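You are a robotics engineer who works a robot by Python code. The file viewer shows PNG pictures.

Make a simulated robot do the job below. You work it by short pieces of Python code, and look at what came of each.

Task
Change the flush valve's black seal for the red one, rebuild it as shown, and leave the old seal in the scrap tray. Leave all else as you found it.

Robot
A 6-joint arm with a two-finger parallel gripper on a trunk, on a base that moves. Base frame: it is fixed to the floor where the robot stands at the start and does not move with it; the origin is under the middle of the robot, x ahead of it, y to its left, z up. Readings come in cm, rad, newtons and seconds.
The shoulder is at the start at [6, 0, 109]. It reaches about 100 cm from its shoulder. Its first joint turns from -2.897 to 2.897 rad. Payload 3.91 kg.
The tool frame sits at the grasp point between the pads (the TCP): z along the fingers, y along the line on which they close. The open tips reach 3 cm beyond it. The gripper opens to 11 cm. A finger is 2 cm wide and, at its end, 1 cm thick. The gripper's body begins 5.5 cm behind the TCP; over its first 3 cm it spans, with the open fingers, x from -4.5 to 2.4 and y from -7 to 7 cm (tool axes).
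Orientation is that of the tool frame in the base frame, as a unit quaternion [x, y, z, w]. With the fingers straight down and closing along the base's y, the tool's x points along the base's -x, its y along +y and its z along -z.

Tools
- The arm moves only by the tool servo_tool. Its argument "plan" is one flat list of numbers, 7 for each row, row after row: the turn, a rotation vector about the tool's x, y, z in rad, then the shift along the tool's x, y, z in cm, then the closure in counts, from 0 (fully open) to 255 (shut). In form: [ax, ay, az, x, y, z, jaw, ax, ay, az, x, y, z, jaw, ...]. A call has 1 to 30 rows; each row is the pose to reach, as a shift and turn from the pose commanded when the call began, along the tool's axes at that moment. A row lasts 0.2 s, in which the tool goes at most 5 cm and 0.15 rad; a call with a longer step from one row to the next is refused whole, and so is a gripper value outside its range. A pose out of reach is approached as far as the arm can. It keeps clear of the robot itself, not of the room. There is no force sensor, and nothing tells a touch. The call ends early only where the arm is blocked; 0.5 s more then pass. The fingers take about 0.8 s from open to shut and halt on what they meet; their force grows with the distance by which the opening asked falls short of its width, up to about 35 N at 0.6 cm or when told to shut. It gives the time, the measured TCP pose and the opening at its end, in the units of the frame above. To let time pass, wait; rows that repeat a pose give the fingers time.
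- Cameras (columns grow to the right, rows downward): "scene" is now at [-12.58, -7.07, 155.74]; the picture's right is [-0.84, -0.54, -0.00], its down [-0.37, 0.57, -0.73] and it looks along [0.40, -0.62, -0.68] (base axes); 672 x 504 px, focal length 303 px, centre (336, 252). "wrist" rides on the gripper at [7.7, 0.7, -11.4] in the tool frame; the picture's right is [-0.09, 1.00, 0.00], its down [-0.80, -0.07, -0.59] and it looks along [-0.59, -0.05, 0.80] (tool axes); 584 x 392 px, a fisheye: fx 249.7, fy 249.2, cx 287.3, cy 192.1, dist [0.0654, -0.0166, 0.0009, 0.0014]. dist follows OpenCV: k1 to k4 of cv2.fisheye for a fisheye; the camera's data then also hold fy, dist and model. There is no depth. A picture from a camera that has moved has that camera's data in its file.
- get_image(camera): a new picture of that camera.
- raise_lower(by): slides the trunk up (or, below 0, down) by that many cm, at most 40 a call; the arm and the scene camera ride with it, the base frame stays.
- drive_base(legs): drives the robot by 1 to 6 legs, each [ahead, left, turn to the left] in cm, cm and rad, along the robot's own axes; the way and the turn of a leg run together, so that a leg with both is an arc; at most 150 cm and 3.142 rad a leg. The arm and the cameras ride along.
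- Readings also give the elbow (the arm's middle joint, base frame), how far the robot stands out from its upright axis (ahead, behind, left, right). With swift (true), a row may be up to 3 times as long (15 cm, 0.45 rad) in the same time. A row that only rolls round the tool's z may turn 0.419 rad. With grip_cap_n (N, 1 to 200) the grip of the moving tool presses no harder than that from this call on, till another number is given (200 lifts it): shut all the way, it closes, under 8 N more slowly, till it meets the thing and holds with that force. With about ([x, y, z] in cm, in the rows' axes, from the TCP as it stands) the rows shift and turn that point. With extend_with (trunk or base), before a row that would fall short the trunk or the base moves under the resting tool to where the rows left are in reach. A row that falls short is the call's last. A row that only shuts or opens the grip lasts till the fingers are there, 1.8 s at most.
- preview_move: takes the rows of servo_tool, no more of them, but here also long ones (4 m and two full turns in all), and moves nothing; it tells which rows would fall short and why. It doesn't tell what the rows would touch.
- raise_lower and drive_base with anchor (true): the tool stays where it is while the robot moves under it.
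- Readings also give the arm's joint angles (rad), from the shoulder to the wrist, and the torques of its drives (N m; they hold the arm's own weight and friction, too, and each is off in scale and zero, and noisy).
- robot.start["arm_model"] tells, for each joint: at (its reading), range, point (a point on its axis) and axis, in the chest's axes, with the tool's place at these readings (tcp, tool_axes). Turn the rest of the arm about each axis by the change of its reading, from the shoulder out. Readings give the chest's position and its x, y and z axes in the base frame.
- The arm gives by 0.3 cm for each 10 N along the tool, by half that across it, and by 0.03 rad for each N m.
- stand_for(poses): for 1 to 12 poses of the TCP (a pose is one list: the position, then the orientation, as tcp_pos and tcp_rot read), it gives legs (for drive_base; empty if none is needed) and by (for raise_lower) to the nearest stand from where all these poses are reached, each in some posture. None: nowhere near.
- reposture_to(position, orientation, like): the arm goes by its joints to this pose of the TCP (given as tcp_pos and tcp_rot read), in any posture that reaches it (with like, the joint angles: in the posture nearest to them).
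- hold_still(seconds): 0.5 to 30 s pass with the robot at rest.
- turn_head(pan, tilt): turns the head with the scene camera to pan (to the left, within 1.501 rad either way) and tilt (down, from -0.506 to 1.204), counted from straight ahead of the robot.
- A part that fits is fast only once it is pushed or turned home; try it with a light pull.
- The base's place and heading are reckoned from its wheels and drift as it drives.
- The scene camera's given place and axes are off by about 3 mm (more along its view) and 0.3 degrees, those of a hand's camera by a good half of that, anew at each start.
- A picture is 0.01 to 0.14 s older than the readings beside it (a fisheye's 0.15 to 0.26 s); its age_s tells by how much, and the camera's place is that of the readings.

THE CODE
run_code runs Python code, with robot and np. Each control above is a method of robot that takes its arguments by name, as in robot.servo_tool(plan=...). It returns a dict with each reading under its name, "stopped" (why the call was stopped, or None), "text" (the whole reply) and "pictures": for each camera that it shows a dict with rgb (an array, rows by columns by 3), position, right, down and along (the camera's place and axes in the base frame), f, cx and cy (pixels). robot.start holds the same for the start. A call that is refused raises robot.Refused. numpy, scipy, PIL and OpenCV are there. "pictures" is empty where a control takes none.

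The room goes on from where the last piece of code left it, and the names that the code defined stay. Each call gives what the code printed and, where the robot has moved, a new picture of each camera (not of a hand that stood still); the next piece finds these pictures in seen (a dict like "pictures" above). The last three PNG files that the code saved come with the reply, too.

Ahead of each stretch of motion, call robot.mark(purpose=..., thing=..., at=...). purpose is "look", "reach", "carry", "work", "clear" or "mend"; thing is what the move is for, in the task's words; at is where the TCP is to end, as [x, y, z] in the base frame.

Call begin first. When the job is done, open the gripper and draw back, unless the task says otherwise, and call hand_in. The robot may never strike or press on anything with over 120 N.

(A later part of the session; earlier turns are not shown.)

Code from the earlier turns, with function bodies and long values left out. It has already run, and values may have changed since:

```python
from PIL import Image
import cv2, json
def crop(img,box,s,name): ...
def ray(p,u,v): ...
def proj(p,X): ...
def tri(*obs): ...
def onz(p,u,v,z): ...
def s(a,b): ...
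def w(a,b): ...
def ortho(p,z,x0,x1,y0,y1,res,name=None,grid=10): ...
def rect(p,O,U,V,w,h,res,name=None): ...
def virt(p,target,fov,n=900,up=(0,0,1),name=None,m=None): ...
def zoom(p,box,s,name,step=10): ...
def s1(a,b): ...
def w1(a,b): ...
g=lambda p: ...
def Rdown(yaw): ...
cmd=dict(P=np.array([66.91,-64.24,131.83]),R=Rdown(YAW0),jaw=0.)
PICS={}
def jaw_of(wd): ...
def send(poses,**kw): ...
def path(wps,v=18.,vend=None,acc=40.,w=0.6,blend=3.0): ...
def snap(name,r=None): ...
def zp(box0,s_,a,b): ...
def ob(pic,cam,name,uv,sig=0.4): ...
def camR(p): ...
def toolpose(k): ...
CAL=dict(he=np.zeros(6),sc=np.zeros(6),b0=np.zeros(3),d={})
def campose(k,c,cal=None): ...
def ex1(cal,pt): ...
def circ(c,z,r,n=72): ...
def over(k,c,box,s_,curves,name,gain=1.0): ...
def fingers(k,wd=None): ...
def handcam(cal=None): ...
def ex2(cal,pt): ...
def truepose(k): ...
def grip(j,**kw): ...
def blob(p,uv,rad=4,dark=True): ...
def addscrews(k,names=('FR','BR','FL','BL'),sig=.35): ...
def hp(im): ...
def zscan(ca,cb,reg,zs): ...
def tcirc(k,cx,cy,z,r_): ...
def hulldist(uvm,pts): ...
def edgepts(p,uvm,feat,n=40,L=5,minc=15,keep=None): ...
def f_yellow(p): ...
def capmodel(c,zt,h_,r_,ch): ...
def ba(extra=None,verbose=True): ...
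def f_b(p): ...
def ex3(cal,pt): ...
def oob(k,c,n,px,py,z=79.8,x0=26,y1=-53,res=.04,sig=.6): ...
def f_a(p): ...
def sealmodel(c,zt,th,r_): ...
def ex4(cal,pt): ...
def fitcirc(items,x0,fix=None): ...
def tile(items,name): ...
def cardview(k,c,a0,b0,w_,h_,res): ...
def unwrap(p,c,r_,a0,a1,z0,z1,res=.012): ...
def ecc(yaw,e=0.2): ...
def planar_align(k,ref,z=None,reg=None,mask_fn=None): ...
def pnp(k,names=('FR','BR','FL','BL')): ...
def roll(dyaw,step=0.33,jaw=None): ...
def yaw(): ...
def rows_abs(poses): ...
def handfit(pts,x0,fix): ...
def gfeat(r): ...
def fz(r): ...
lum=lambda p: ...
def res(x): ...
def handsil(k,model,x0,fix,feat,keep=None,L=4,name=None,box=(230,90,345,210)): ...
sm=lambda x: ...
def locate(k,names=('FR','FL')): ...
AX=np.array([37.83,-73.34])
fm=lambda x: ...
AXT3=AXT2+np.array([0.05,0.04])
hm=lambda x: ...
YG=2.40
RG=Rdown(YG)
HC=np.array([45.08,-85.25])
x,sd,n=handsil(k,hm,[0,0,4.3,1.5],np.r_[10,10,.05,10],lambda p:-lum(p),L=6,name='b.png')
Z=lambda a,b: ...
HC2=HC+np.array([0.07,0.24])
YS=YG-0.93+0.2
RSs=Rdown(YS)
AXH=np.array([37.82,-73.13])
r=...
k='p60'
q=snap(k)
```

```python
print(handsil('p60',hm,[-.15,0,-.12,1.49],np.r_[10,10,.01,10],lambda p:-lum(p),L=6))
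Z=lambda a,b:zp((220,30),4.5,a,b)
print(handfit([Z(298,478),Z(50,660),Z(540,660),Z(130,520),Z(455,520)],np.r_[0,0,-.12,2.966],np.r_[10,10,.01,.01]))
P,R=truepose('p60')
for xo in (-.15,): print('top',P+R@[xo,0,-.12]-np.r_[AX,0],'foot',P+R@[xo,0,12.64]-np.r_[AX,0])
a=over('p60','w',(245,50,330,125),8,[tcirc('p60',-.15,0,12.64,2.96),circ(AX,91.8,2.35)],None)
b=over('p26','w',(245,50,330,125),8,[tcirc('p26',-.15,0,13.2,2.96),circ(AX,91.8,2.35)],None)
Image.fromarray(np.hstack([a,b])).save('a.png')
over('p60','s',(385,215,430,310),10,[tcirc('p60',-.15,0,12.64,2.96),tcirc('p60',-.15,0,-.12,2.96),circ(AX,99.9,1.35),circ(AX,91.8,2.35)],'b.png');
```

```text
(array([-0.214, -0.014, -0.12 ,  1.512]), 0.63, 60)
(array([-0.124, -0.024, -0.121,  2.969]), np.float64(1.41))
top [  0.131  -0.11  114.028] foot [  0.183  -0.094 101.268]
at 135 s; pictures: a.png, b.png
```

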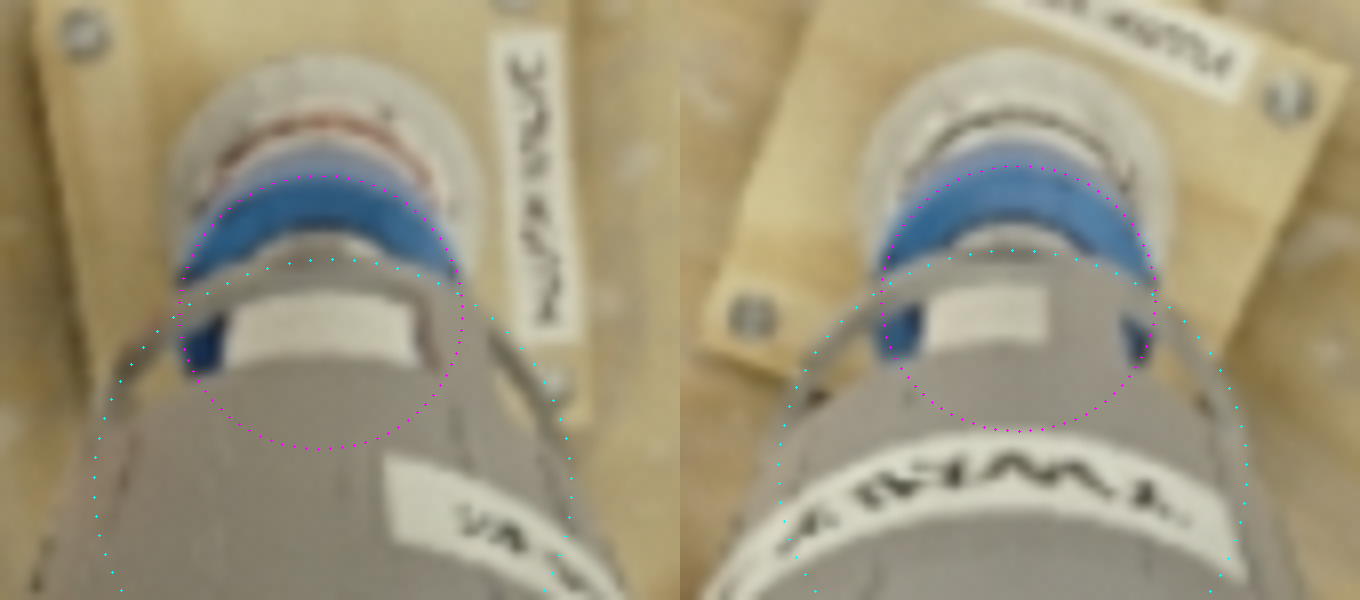

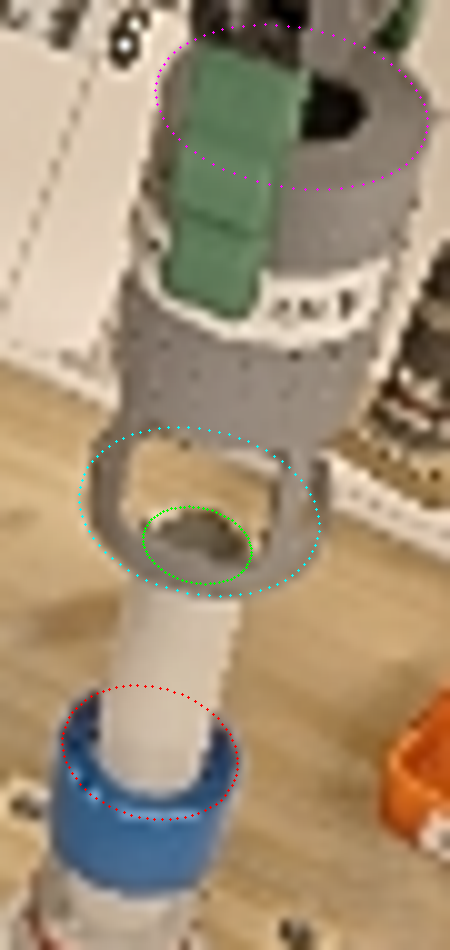

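```python
AXH2=AXH+np.array([-0.1,0.04])
r=send(path([([*AXH2,112.5],RSs,255,5),([*AXH2,106.2],RSs,255,8),([*AXH2,105.2],RSs,255,3)],v=8,blend=0));print(fz(r))
k='p61';q=snap(k);P,R=locate(k,('FR','BR'))
print('top',P+R@[-.15,0,-.12]-np.r_[AX,0],'foot',P+R@[-.12,0.02,12.64]-np.r_[AX,0])
a=over(k,'w',(245,50,330,125),8,[tcirc(k,-.12,0.02,12.64,2.96),circ(AX,91.8,2.35)],None)
b=over(k,'s',(380,245,425,320),8,[tcirc(k,-.12,0.02,12.64,2.96),circ(AX,91.8,2.35)],None)
Image.fromarray(np.hstack([a,b])).save('a.png')
tile([(k,'w',(220,30,360,230),4),(k,'s',(370,220,440,335),7)],'b.png')
```

```text
t 136.7 cmd [ 37.72 -73.09 105.2 ] meas-cmd [ 0.15 -0.36 -0.05] rot err [ 0.    -0.006 -0.002] w 5.88 
  q [1.539, 0.833, 0.0, 1.051, 0.0, 1.262, -1.501] tq [-0.55, -24.66, -0.24, -8.22, -1.03, -0.02, -0.02]
{"joints allow a turn about the tool's z of": [4.363, -1.396]}
-0.5903378864294875
p61 true [ 37.721 -73.385 105.245] true-cmd [ 0.001 -0.295  0.045] tilt [-0.    -0.006 -0.002] res [ 1.1 -0.  -1.2  0.1]
top [ -0.096  -0.194 105.365] foot [-0.004 -0.164 92.606]
at 137 s; pictures: scene, wrist, a.png, b.png
```

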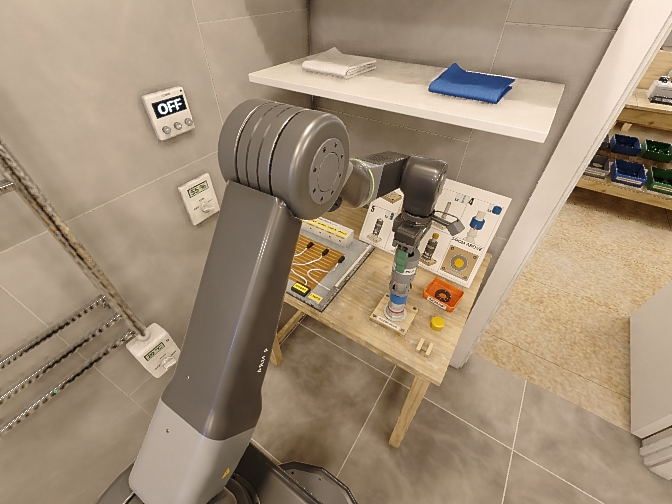

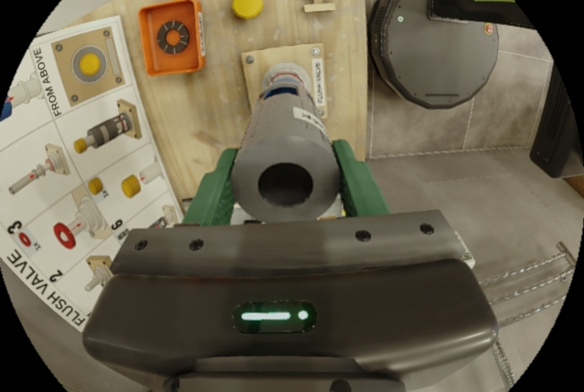

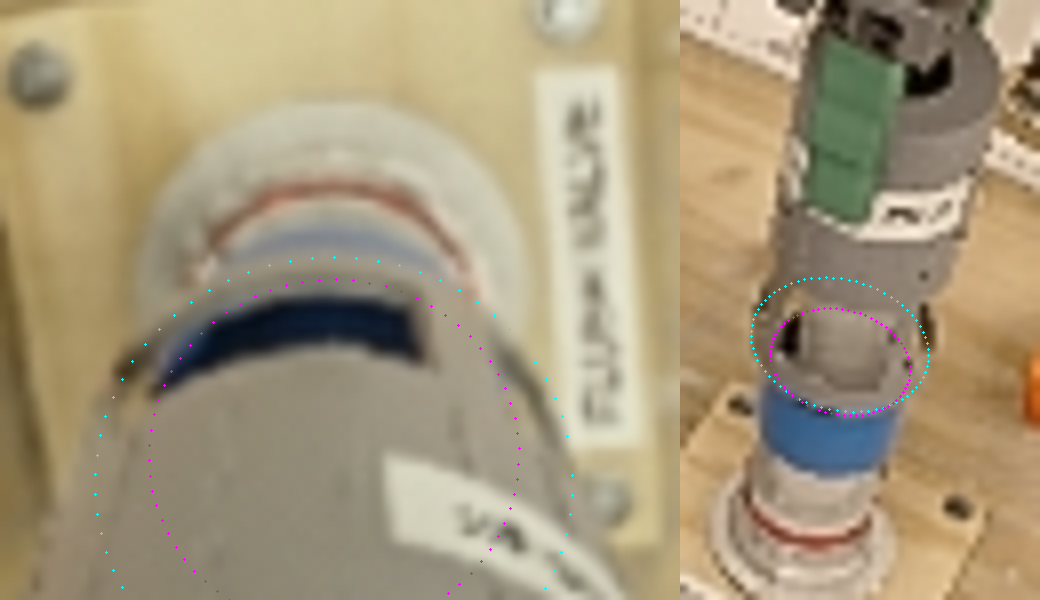

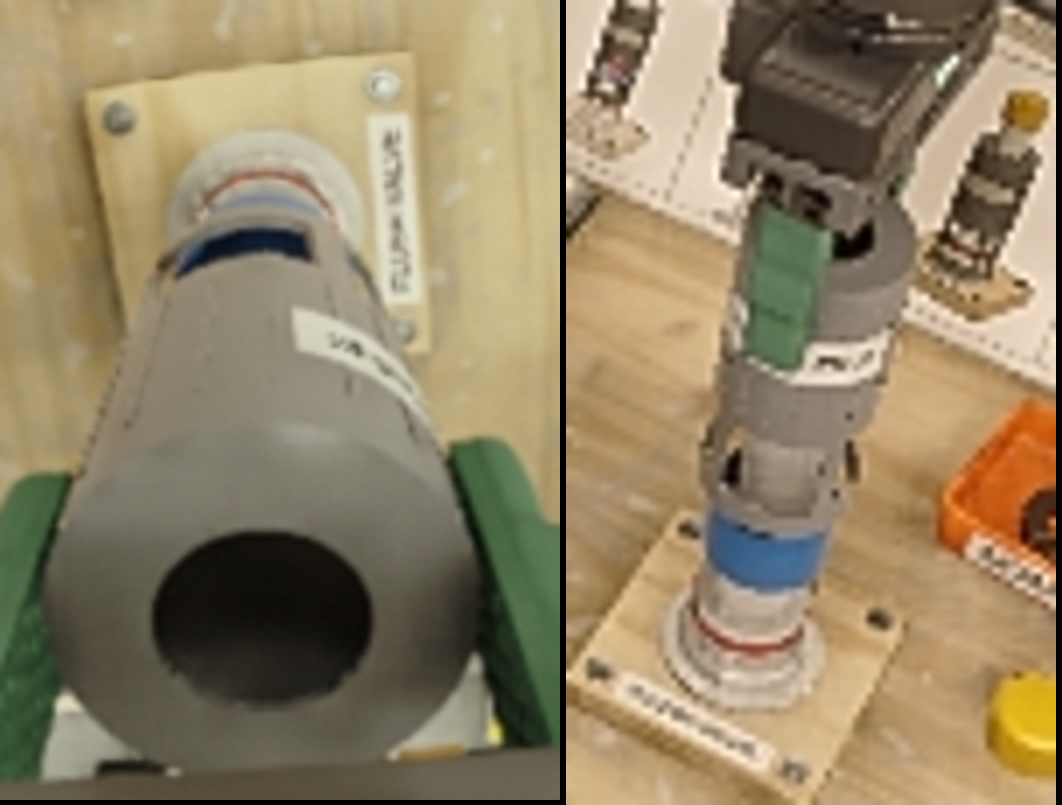

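```python
AXH3=AXH2+np.array([0.04,0.12])
r=send(path([([*AXH3,104.7],RSs,255,2),([*AXH3,103.7],RSs,255,2.5)],v=3,blend=0));print(fz(r))
if fz(r)<4:
    r=send(path([([*AXH3,100.7],RSs,255,5),([*AXH3,99.0],RSs,255,2.5)],v=4,blend=0));print(fz(r))
k='p62';q=snap(k);P,R=locate(k,('FR','BR'))
print('top',P+R@[-.15,0,-.12]-np.r_[AX,0],'foot',P+R@[-.12,0.02,12.64]-np.r_[AX,0])
tile([(k,'w',(220,30,360,230),4),(k,'s',(370,220,440,335),7)],'b.png')
```

```text
t 137.9 cmd [ 37.76 -72.97 103.7 ] meas-cmd [-0.06 -0.21  0.11] rot err [-0.001 -0.004 -0.002] w 5.84 
  q [1.543, 0.848, 0.0, 1.063, 0.0, 1.232, -1.506] tq [-0.52, -24.93, 0.09, -8.07, -1.06, 0.03, 0.0]
{"joints allow a turn about the tool's z of": [4.363, -1.396]}
-0.7041388290498375
t 139.9 cmd [ 37.76 -72.97  99.  ] meas-cmd [-0.15 -0.01  0.06] rot err [-0.001 -0.004 -0.002] w 5.84 
  q [1.545, 0.908, 0.0, 1.103, 0.0, 1.134, -1.508] tq [-0.04, -25.98, 0.19, -7.38, -0.97, 0.04, -0.03]
{"joints allow a turn about the tool's z of": [4.538, -1.396]}
-1.2180674249328403
p62 true [ 37.598 -73.087  99.019] true-cmd [-0.162 -0.117  0.019] tilt [-0.001 -0.005 -0.002] res [ 0.2  0.3 -0.4 -0.1]
top [-0.218  0.104 99.139] foot [-0.141  0.119 86.38 ]
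at 140 s; pictures: scene, wrist, b.png
```

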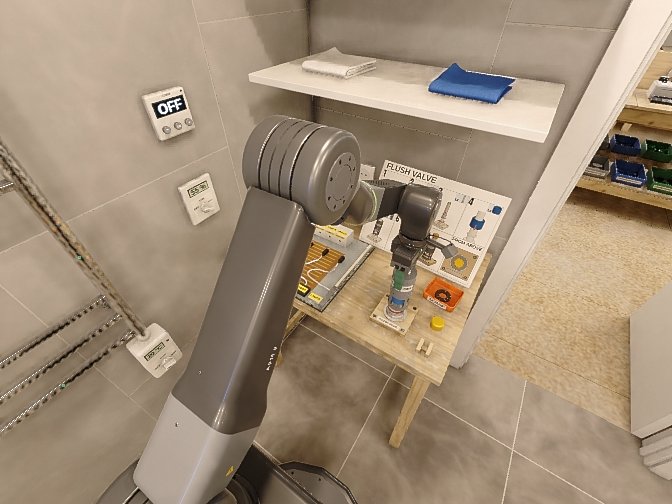

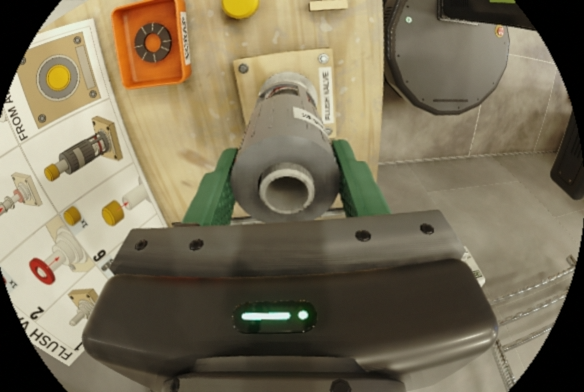

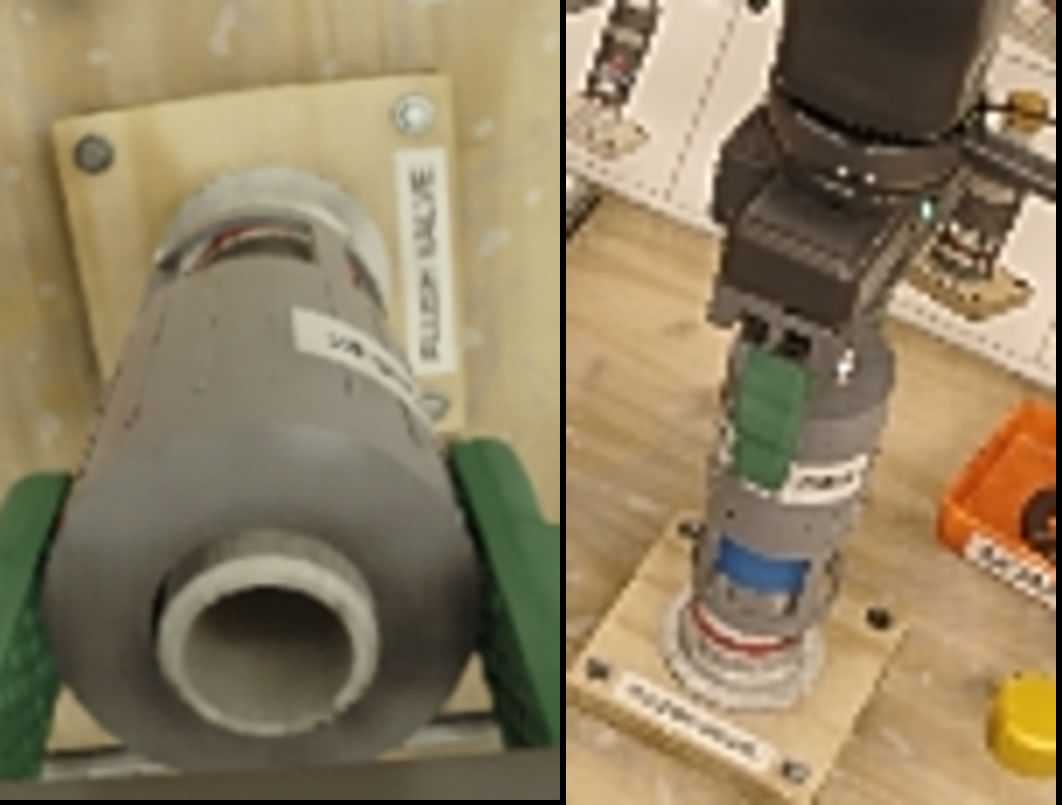

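```python
AXH4=AXH3+np.array([0.13,-0.07])
r=send(path([([*AXH4,98.2],RSs,255,3),([*AXH4,96.0],RSs,255,3),([*AXH4,95.2],RSs,255,1.5)],v=3,blend=0));print(fz(r))
k='p63';q=snap(k);P,R=locate(k,('FR','BR'))
print('top',P+R@[-.15,0,-.12]-np.r_[AX,0],'foot',P+R@[-.12,0.02,12.64]-np.r_[AX,0])
tile([(k,'w',(220,50,360,230),4.5),('p12','w',(220,50,360,230),4.5)],'a.png')
tile([(k,'s',(375,265,420,330),9) for k in ('p12','p24','p63')],'b.png')
```

```text
t 141.7 cmd [ 37.89 -73.04  95.2 ] meas-cmd [ 0.02 -0.17  0.08] rot err [-0.001 -0.004 -0.002] w 5.89 
  q [1.543, 0.951, 0.0, 1.131, 0.002, 1.061, -1.506] tq [0.13, -23.8, -0.23, -7.23, -0.54, -0.3, 0.07]
{"joints allow a turn about the tool's z of": [4.363, -1.396]}
3.050810280370071
p63 true [ 37.902 -73.163  95.365] true-cmd [ 0.012 -0.123  0.165] tilt [-0.001 -0.005 -0.002] res [ 0.9  0.2 -0.7 -0.4]
top [ 0.086  0.028 95.485] foot [ 0.162  0.041 82.725]
at 142 s; pictures: scene, wrist, a.png, b.png
```

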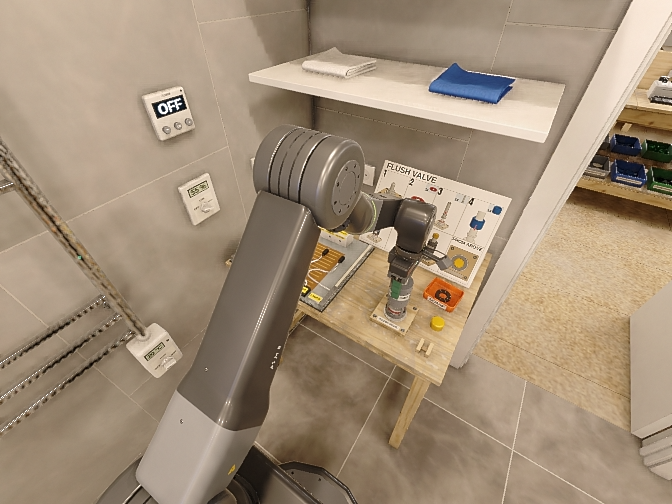

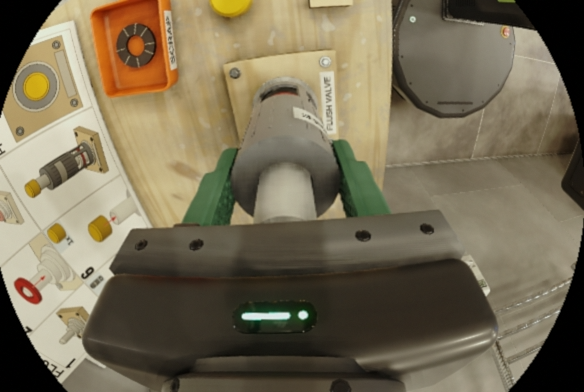

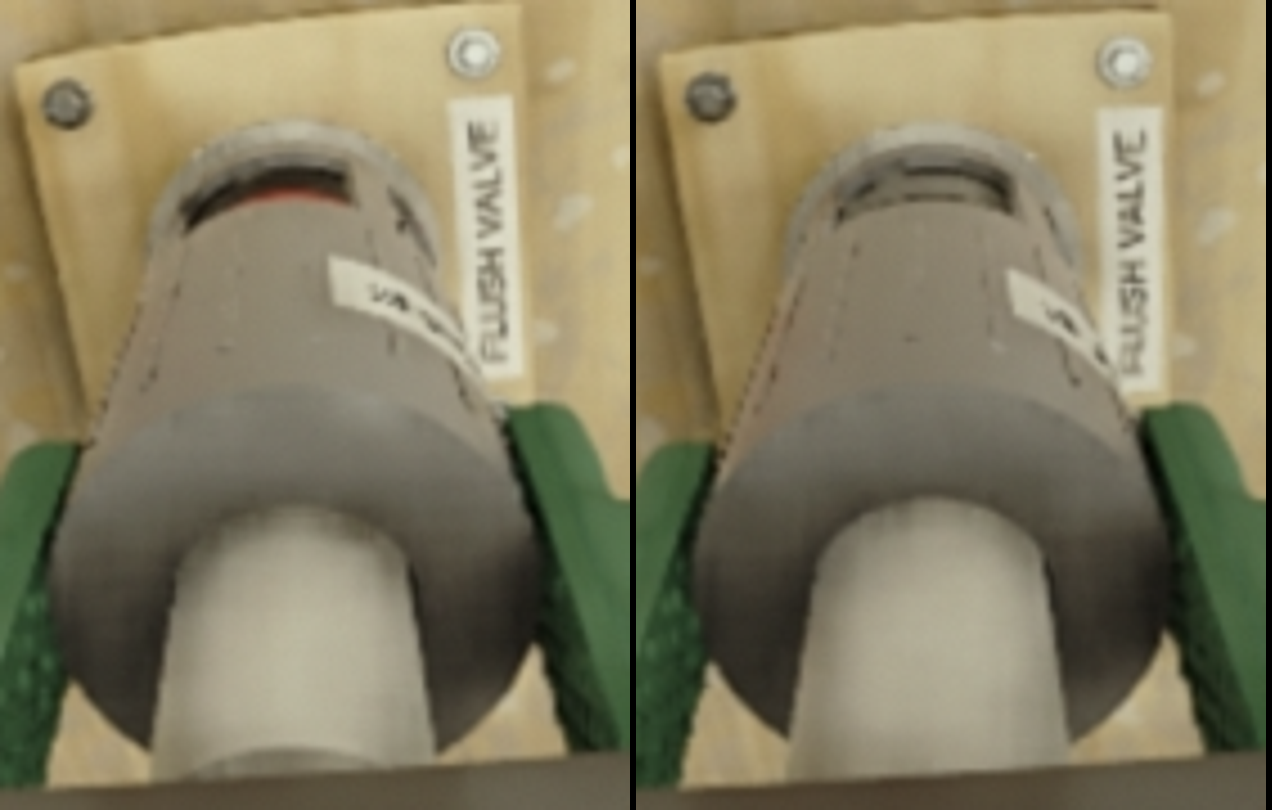

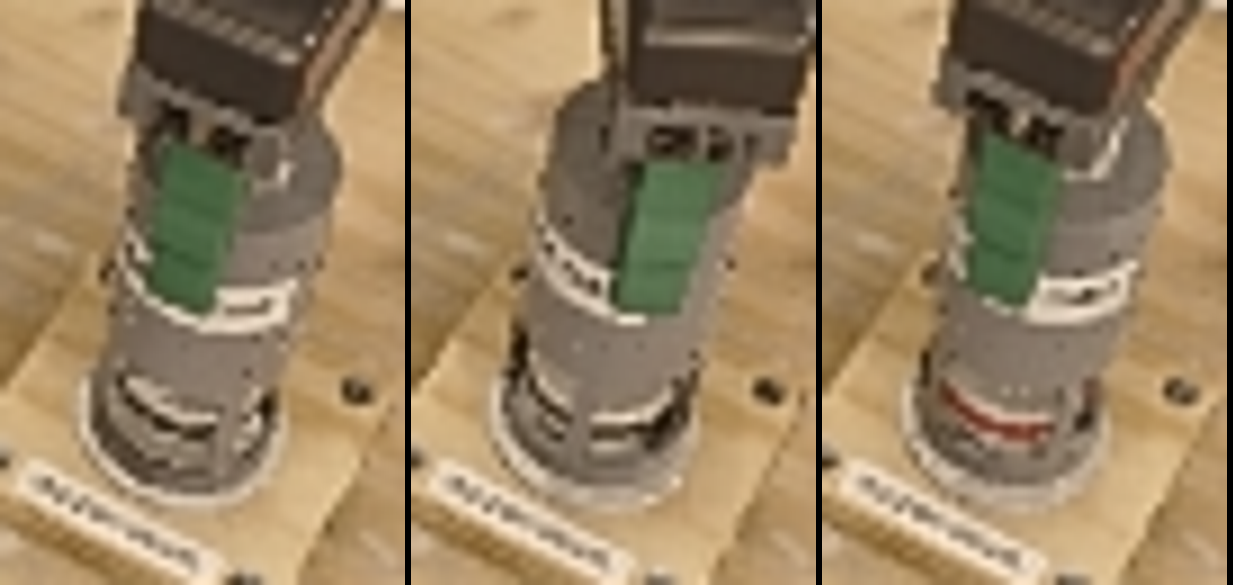

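```python
AXc=np.array([37.86,-73.17])
def screw(y0,y1,z0,z1,e=(0.14,0.0),step=0.14):
    n=int(np.ceil(abs(y1-y0)/step))+1;t=np.r_[.5,np.ones(n-2),.5].cumsum();t/=t[-1];out=[]
    for x in t:
        y=y0+(y1-y0)*x;R=Rdown(y);out.append((np.r_[AXc+(R@[e[0],e[1],0])[:2],z0+(z1-z0)*x],R,255))
    return out
robot.mark(purpose="work",thing="grey housing",at=[*AXc,94.9])
r=send(screw(YS,YS-2.1,95.02,94.86));print(fz(r))
k='p64';q=snap(k);P,R=locate(k,('FR','FL'))
tile([('p63','w',(220,50,360,230),3.5),(k,'w',(220,50,360,230),3.5),(k,'s',(375,265,420,330),9)],'a.png')
```

```text
t 145.2 cmd [ 37.987 -73.228  94.86 ] meas-cmd [-0.097 -0.042  0.41 ] rot err [-0.007  0.004  0.005] w 5.84 
  q [1.541, 0.953, 0.0, 1.138, 0.003, 1.047, 0.588] tq [-0.1, -21.72, -0.06, -5.5, -0.75, 0.13, -0.04]
{"joints allow a turn about the tool's z of": [2.269, -3.491]}
6.434053356671527
p64 true [ 37.893 -73.163  95.256] true-cmd [-0.095  0.065  0.396] tilt [-0.005  0.003  0.009] res [ 4.6  5.8 -4.1 -5.4]
at 145 s; pictures: scene, wrist, a.png
```

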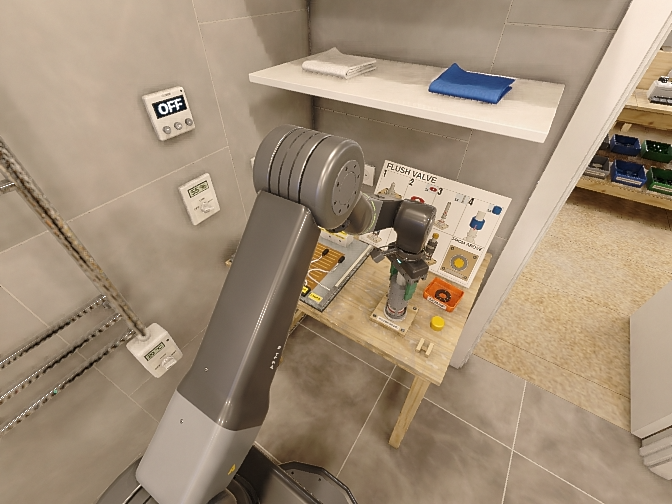

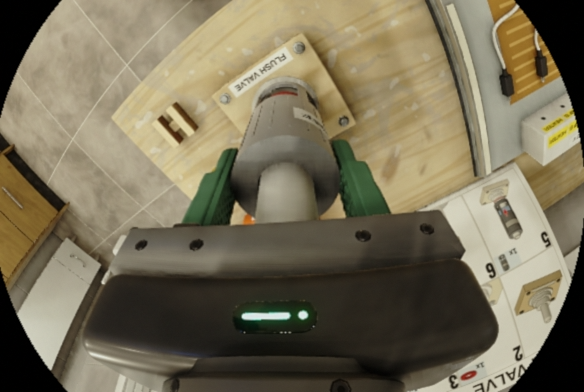

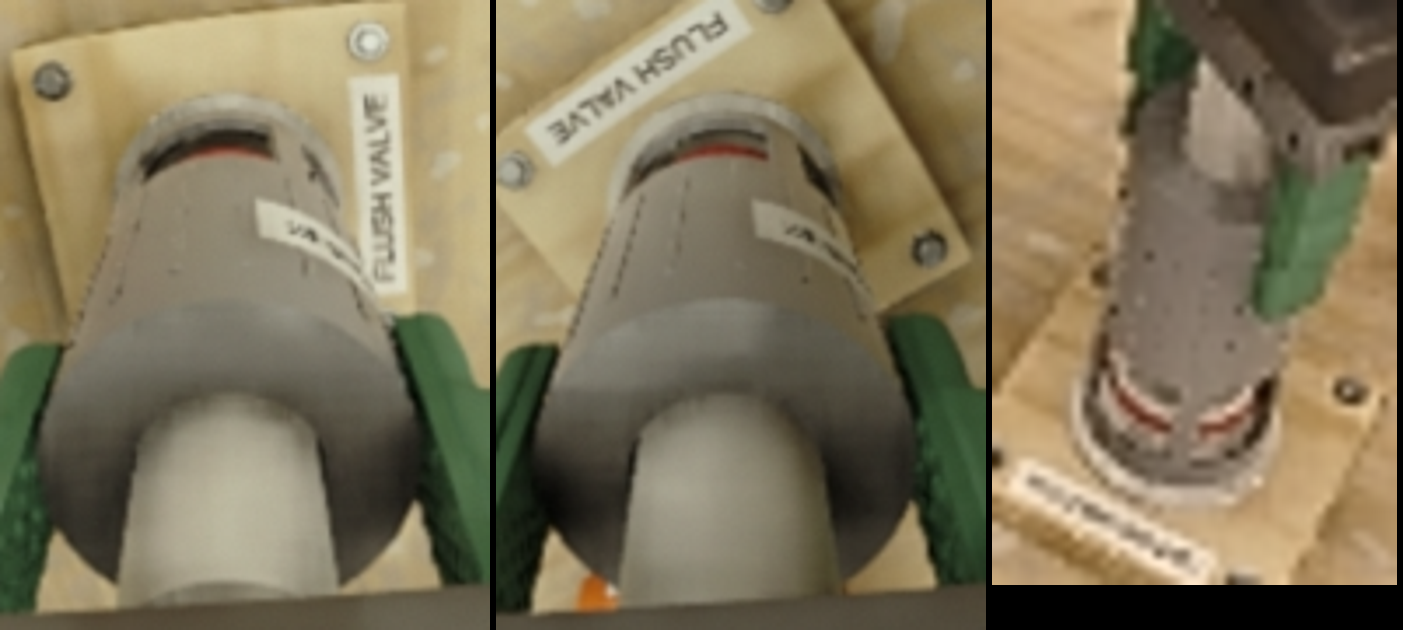

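```python
r=send(screw(YS-2.1,YS-4.3,94.86,94.72,e=(0.1,0)));print(fz(r))
k='p65';q=snap(k);print(toolpose(k)[0])
tile([('p63','w',(220,50,360,230),3.5),(k,'w',(220,50,360,230),3.5),(k,'s',(375,265,420,330),9)],'a.png')
```

```text
t 149.0 cmd [ 37.773 -73.219  94.72 ] meas-cmd [0.127 0.019 0.3  ] rot err [0.006 0.002 0.002] w 5.84 
  q [1.538, 0.958, 0.0, 1.133, -0.007, 1.049, 2.798] tq [-1.37, -23.53, 0.32, -7.85, -0.42, -1.17, 0.03]
{"joints allow a turn about the tool's z of": [0.175, -5.76]}
3.6107899881826566
[ 37.8   -73.296  95.008]
at 149 s; pictures: scene, wrist, a.png
```

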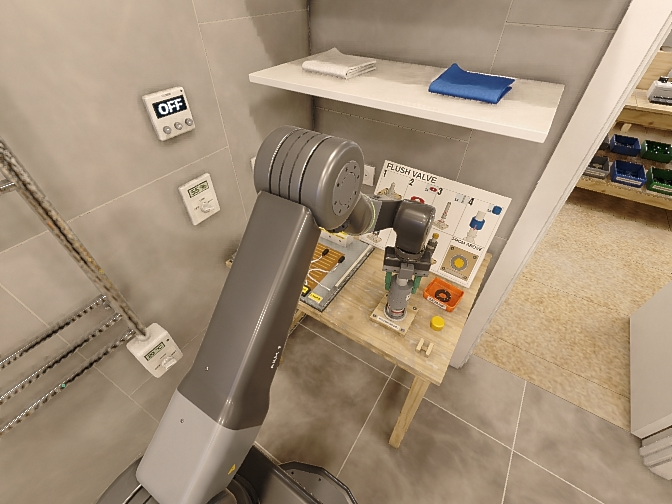

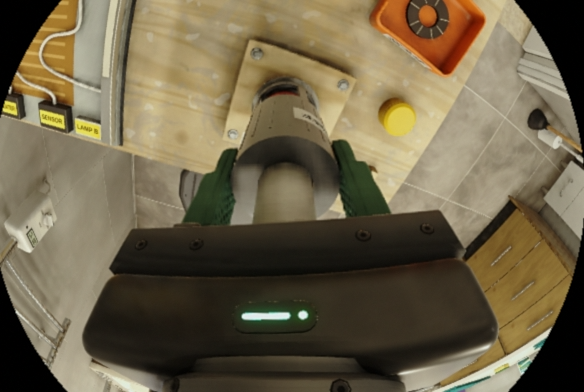

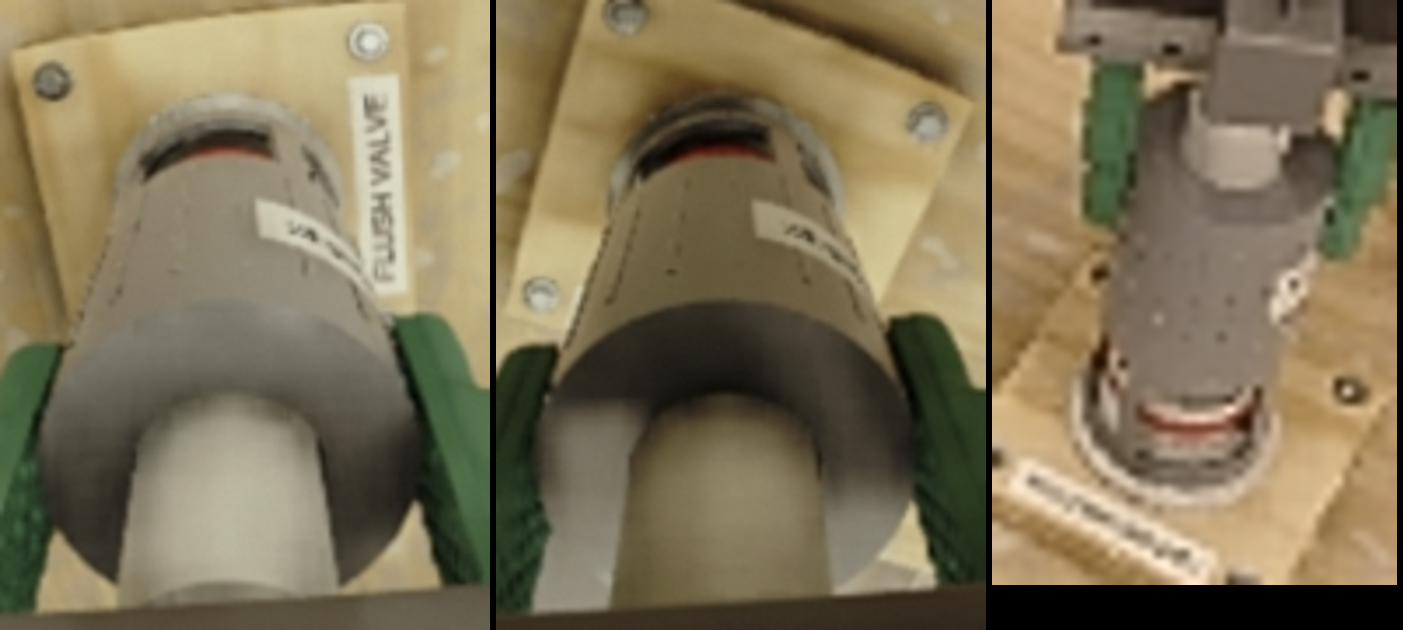

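```python
r=send([(np.r_[37.85,-73.15,95.0],cmd['R'],255),(np.r_[37.87,-73.13,95.05],cmd['R'],jaw_of(7.2))])
r=send(roll(3.66,0.4));q=snap('p66')
r=grip(255);q=snap('p67');Y4=yaw();print(Y4,toolpose('p67')[0],fz(r))
AXc=np.array([37.87,-73.13])
r=send(screw(Y4,Y4-1.75,95.0,94.8,e=(0,0)));print(fz(r))
k='p68';q=snap(k);print(toolpose(k)[0])
tile([('p67','w',(220,50,360,230),3.5),(k,'w',(220,50,360,230),3.5),(k,'s',(375,265,420,330),9)],'a.png')
```

```text
t 150.2 cmd [ 37.87 -73.13  95.05] meas-cmd [-0.02 -0.11  0.16] rot err [-0.002 -0.007  0.   ] w 7.25 
  q [1.543, 0.956, 0.0, 1.131, 0.003, 1.058, 2.791] tq [-0.35, -25.05, -0.37, -7.5, -0.77, 0.09, -0.01]
{"joints allow a turn about the tool's z of": [0.175, -5.76]}
t 153.3 cmd [ 37.87 -73.13  95.05] meas-cmd [ 0.02 -0.24  0.  ] rot err [-0.004 -0.005  0.001] w 7.25 
  q [1.541, 0.956, 0.0, 1.133, 0.005, 1.052, -0.867] tq [-0.28, -26.21, -0.13, -6.77, -0.97, 0.04, 0.02]
{"joints allow a turn about the tool's z of": [3.84, -2.094]}
t 154.5 cmd [ 37.87 -73.13  95.05] meas-cmd [-0.12 -0.2   0.09] rot err [-0.002 -0.004  0.001] w 5.89 
  q [1.539, 0.955, 0.0, 1.133, 0.002, 1.052, -0.867] tq [0.21, -23.99, 0.19, -5.87, -0.82, 0.41, -0.02]
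{"joints allow a turn about the tool's z of": [3.84, -2.094]}
1.0300000000000005 [ 37.816 -73.331  95.119] 2.799744633262471
t 157.6 cmd [ 37.87 -73.13  94.8 ] meas-cmd [-0.05 -0.05  0.25] rot err [-0.003  0.003  0.007] w 5.89 
  q [1.541, 0.955, 0.0, 1.14, 0.0, 1.042, 0.876] tq [-2.28, -21.25, -0.16, -3.43, 0.22, 0.87, 0.09]
{"joints allow a turn about the tool's z of": [2.094, -3.84]}
7.217967308243038
[ 37.78  -73.204  95.002]
at 158 s; pictures: scene, wrist, a.png
```

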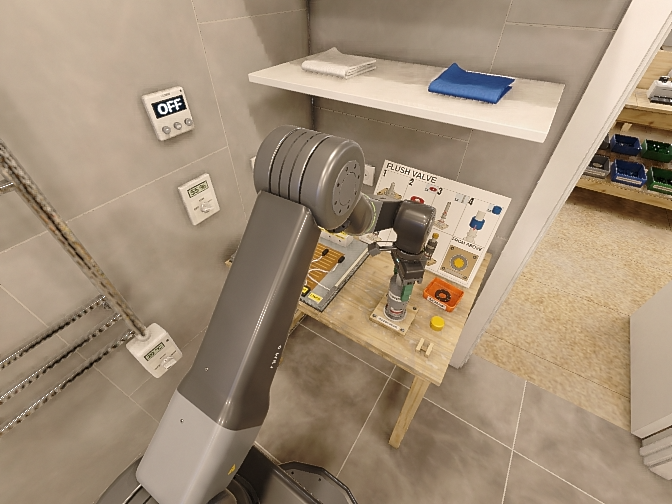

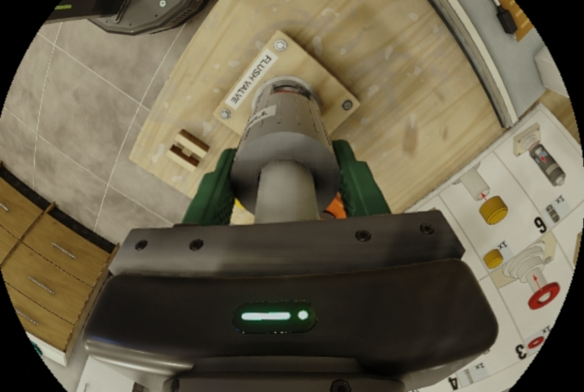

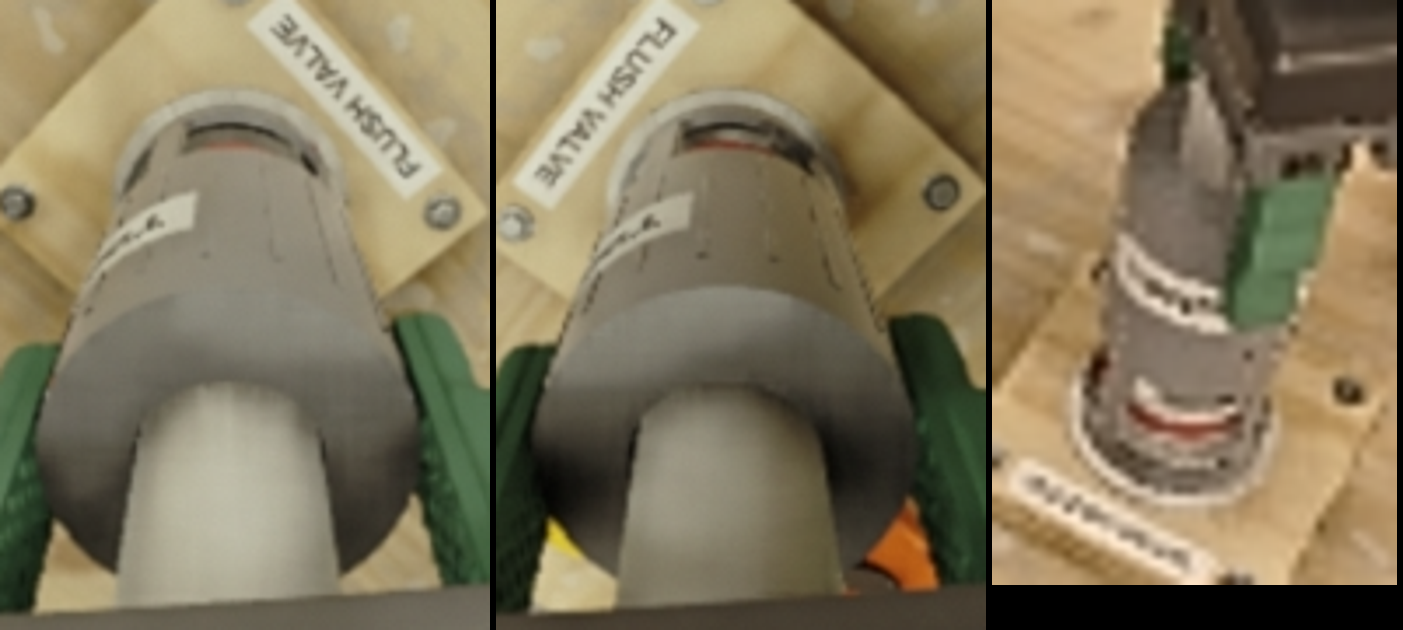

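```python
AXc=np.array([37.80,-73.05]);y=Y4-1.75
for i in range(4):
    r=send(screw(y,y-0.25,cmd['P'][2],94.85,e=(0,0),step=.1));y-=.25
    k='p69_%d'%i;q=snap(k);print('turned',round(Y4-y,2),'tq7',r['joint torques'][6],'fz',round(fz(r),1),toolpose(k)[0])
    if abs(r['joint torques'][6])>0.3: break
tile([('p68','w',(220,50,360,230),3.5),(k,'w',(220,50,360,230),3.5),(k,'s',(375,265,420,330),9)],'a.png')
```

```text
t 158.6 cmd [ 37.8  -73.05  94.85] meas-cmd [ 0.03 -0.11  0.18] rot err [-0.001  0.003  0.01 ] w 5.89 
  q [1.543, 0.956, 0.0, 1.138, 0.0, 1.042, 1.124] tq [0.27, -22.6, -0.11, -5.28, -0.5, 0.36, 0.18]
{"joints allow a turn about the tool's z of": [1.745, -4.014]}
turned 2.0 tq7 0.18 fz 5.1 [ 37.829 -73.179  94.976]
t 159.6 cmd [ 37.8  -73.05  94.85] meas-cmd [ 0.11 -0.13 -0.06] rot err [0.    0.    0.041] w 5.91 
  q [1.541, 0.958, 0.0, 1.134, 0.0, 1.047, 1.344] tq [0.87, -22.69, 0.0, -6.66, 0.18, -0.12, 1.18]
{"joints allow a turn about the tool's z of": [1.571, -4.363]}
turned 2.25 tq7 1.18 fz 5.0 [ 37.851 -73.218  94.885]
at 160 s; pictures: scene, wrist, a.png
```

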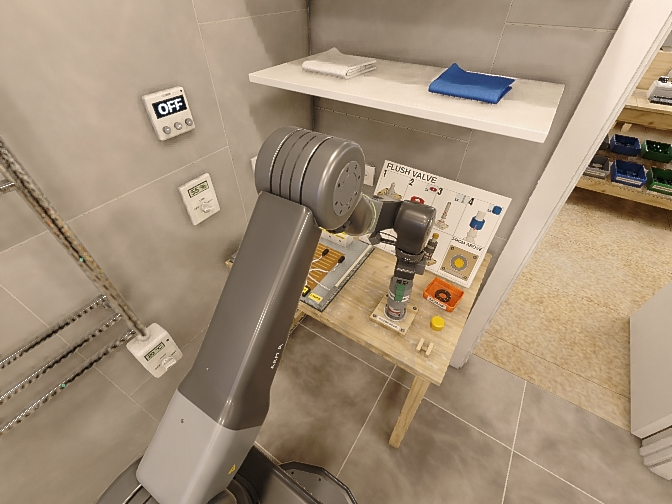

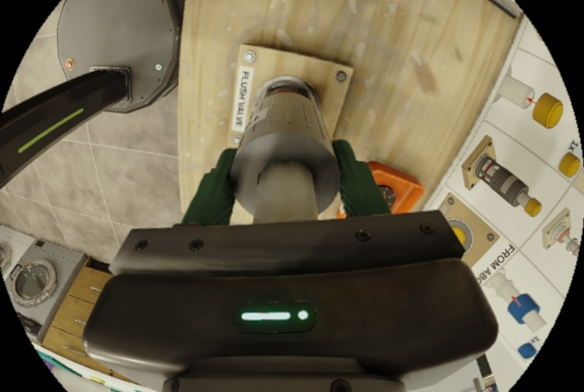

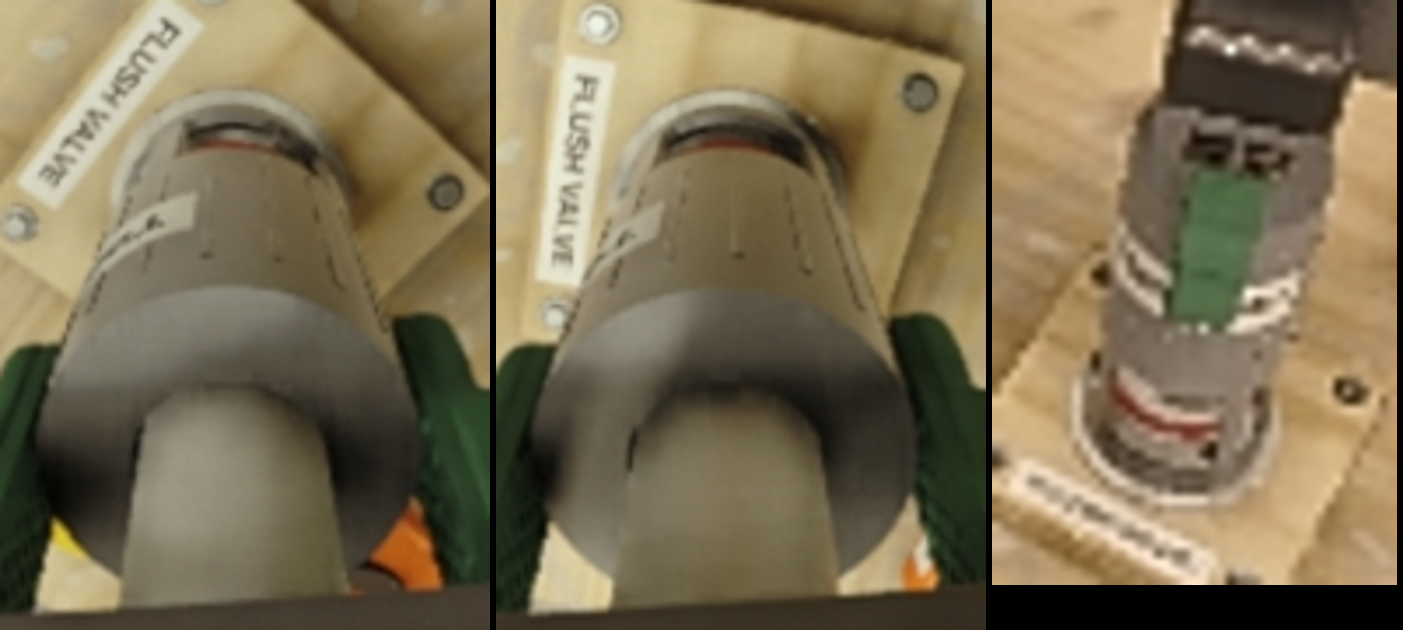

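```python
YE=y+0.035;RE=Rdown(YE)
r=send([(np.r_[AXc,94.95],RE,255),(np.r_[AXc,95.15],RE,255),(np.r_[AXc,95.35],RE,255)]);print(fz(r))
k='p70';q=snap(k);print(toolpose(k)[0])
tile([('p69_1','w',(220,50,360,230),3.5),(k,'w',(220,50,360,230),3.5),(k,'s',(375,265,420,330),9)],'a.png')
```

```text
t 160.3 cmd [ 37.8  -73.05  95.35] meas-cmd [ 0.11 -0.12 -0.56] rot err [-0.001 -0.002  0.003] w 5.88 
  q [1.541, 0.956, 0.0, 1.138, 0.0, 1.045, 1.344] tq [-0.73, -32.4, -0.09, -10.09, -1.09, -0.2, 0.3]
{"joints allow a turn about the tool's z of": [1.571, -4.363]}
-10.874760790047155
[ 37.855 -73.21   94.881]
at 160 s; pictures: scene, wrist, a.png
```

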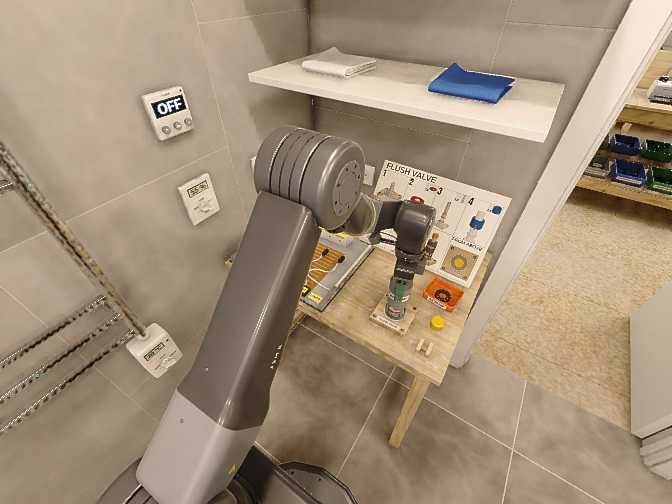

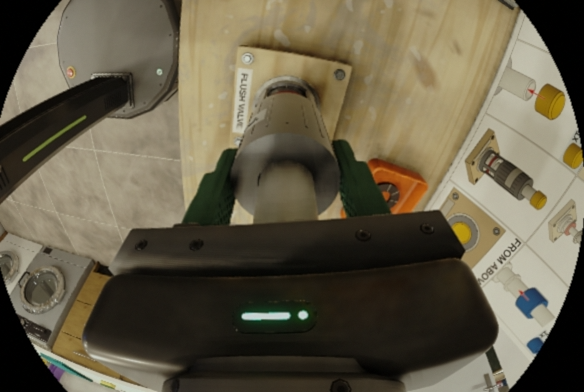

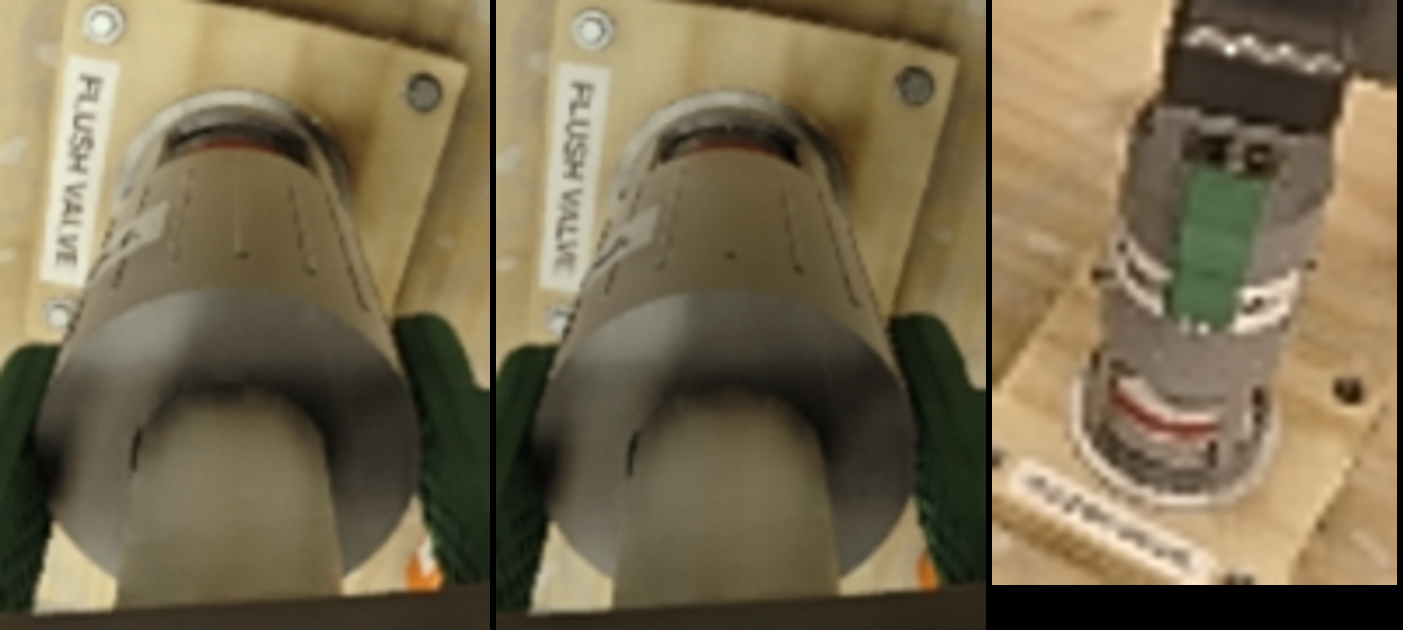

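```python
robot.mark(purpose="clear",thing="grey housing",at=[*AXc,105.5])
r=send([(np.r_[AXc,94.95],RE,255),(np.r_[AXc,94.95],RE,jaw_of(7.3))])
q=snap('p71')
RC=Rdown(-0.25);CP=np.array([32.77,-61.95])
robot.mark(purpose="reach",thing="yellow cap",at=[*CP,83.1])
r=send(path([([*AXc,106],Rdown(-.9),jaw_of(7.3),14),([*CP,106],RC,jaw_of(5.6)),([*CP,89],RC,jaw_of(5.6)),([*CP,86.5],RC,jaw_of(5.6),8)],v=18,w=.7,blend=[3,4,0]))
k='p72';q=snap(k);print(toolpose(k)[0])
cm=lambda x:np.r_[circ(x[:2],x[2],x[3]-.3,48),circ(x[:2],x[2]+.3,x[3],48),circ(x[:2],x[2]+2.35,x[3],48)]
print(handsil(k,cm,[0,0,4.2,1.865],np.r_[10,10,10,.003],f_b,L=6,name='b.png'))
tile([(k,'w',(200,40,380,225),4.5),(k,'s',(370,240,480,360),6.5)],'a.png')
```

```text
t 161.1 cmd [ 37.8  -73.05  94.95] meas-cmd [-0.03 -0.23 -0.03] rot err [-0.001 -0.002  0.003] w 7.3 
  q [1.541, 0.96, 0.0, 1.129, 0.0, 1.051, 1.346] tq [-0.55, -25.02, 0.06, -7.44, -0.78, 0.09, 0.03]
{"joints allow a turn about the tool's z of": [1.571, -4.363]}
t 165.3 cmd [ 32.77 -61.95  86.5 ] meas-cmd [ 0.1  -0.1  -0.02] rot err [ 0.002 -0.002  0.005] w 5.6 
  q [1.724, 1.185, 0.0, 0.922, -0.002, 1.035, 0.229] tq [-0.35, -28.66, -0.1, -6.9, -0.86, -0.04, 0.0]
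{"joints allow a turn about the tool's z of": [2.793, -3.142]}
[ 32.863 -61.936  86.511]
(array([0.009, 0.153, 4.002, 1.865]), 0.38, 60)
at 165 s; pictures: scene, wrist, b.png, a.png
```

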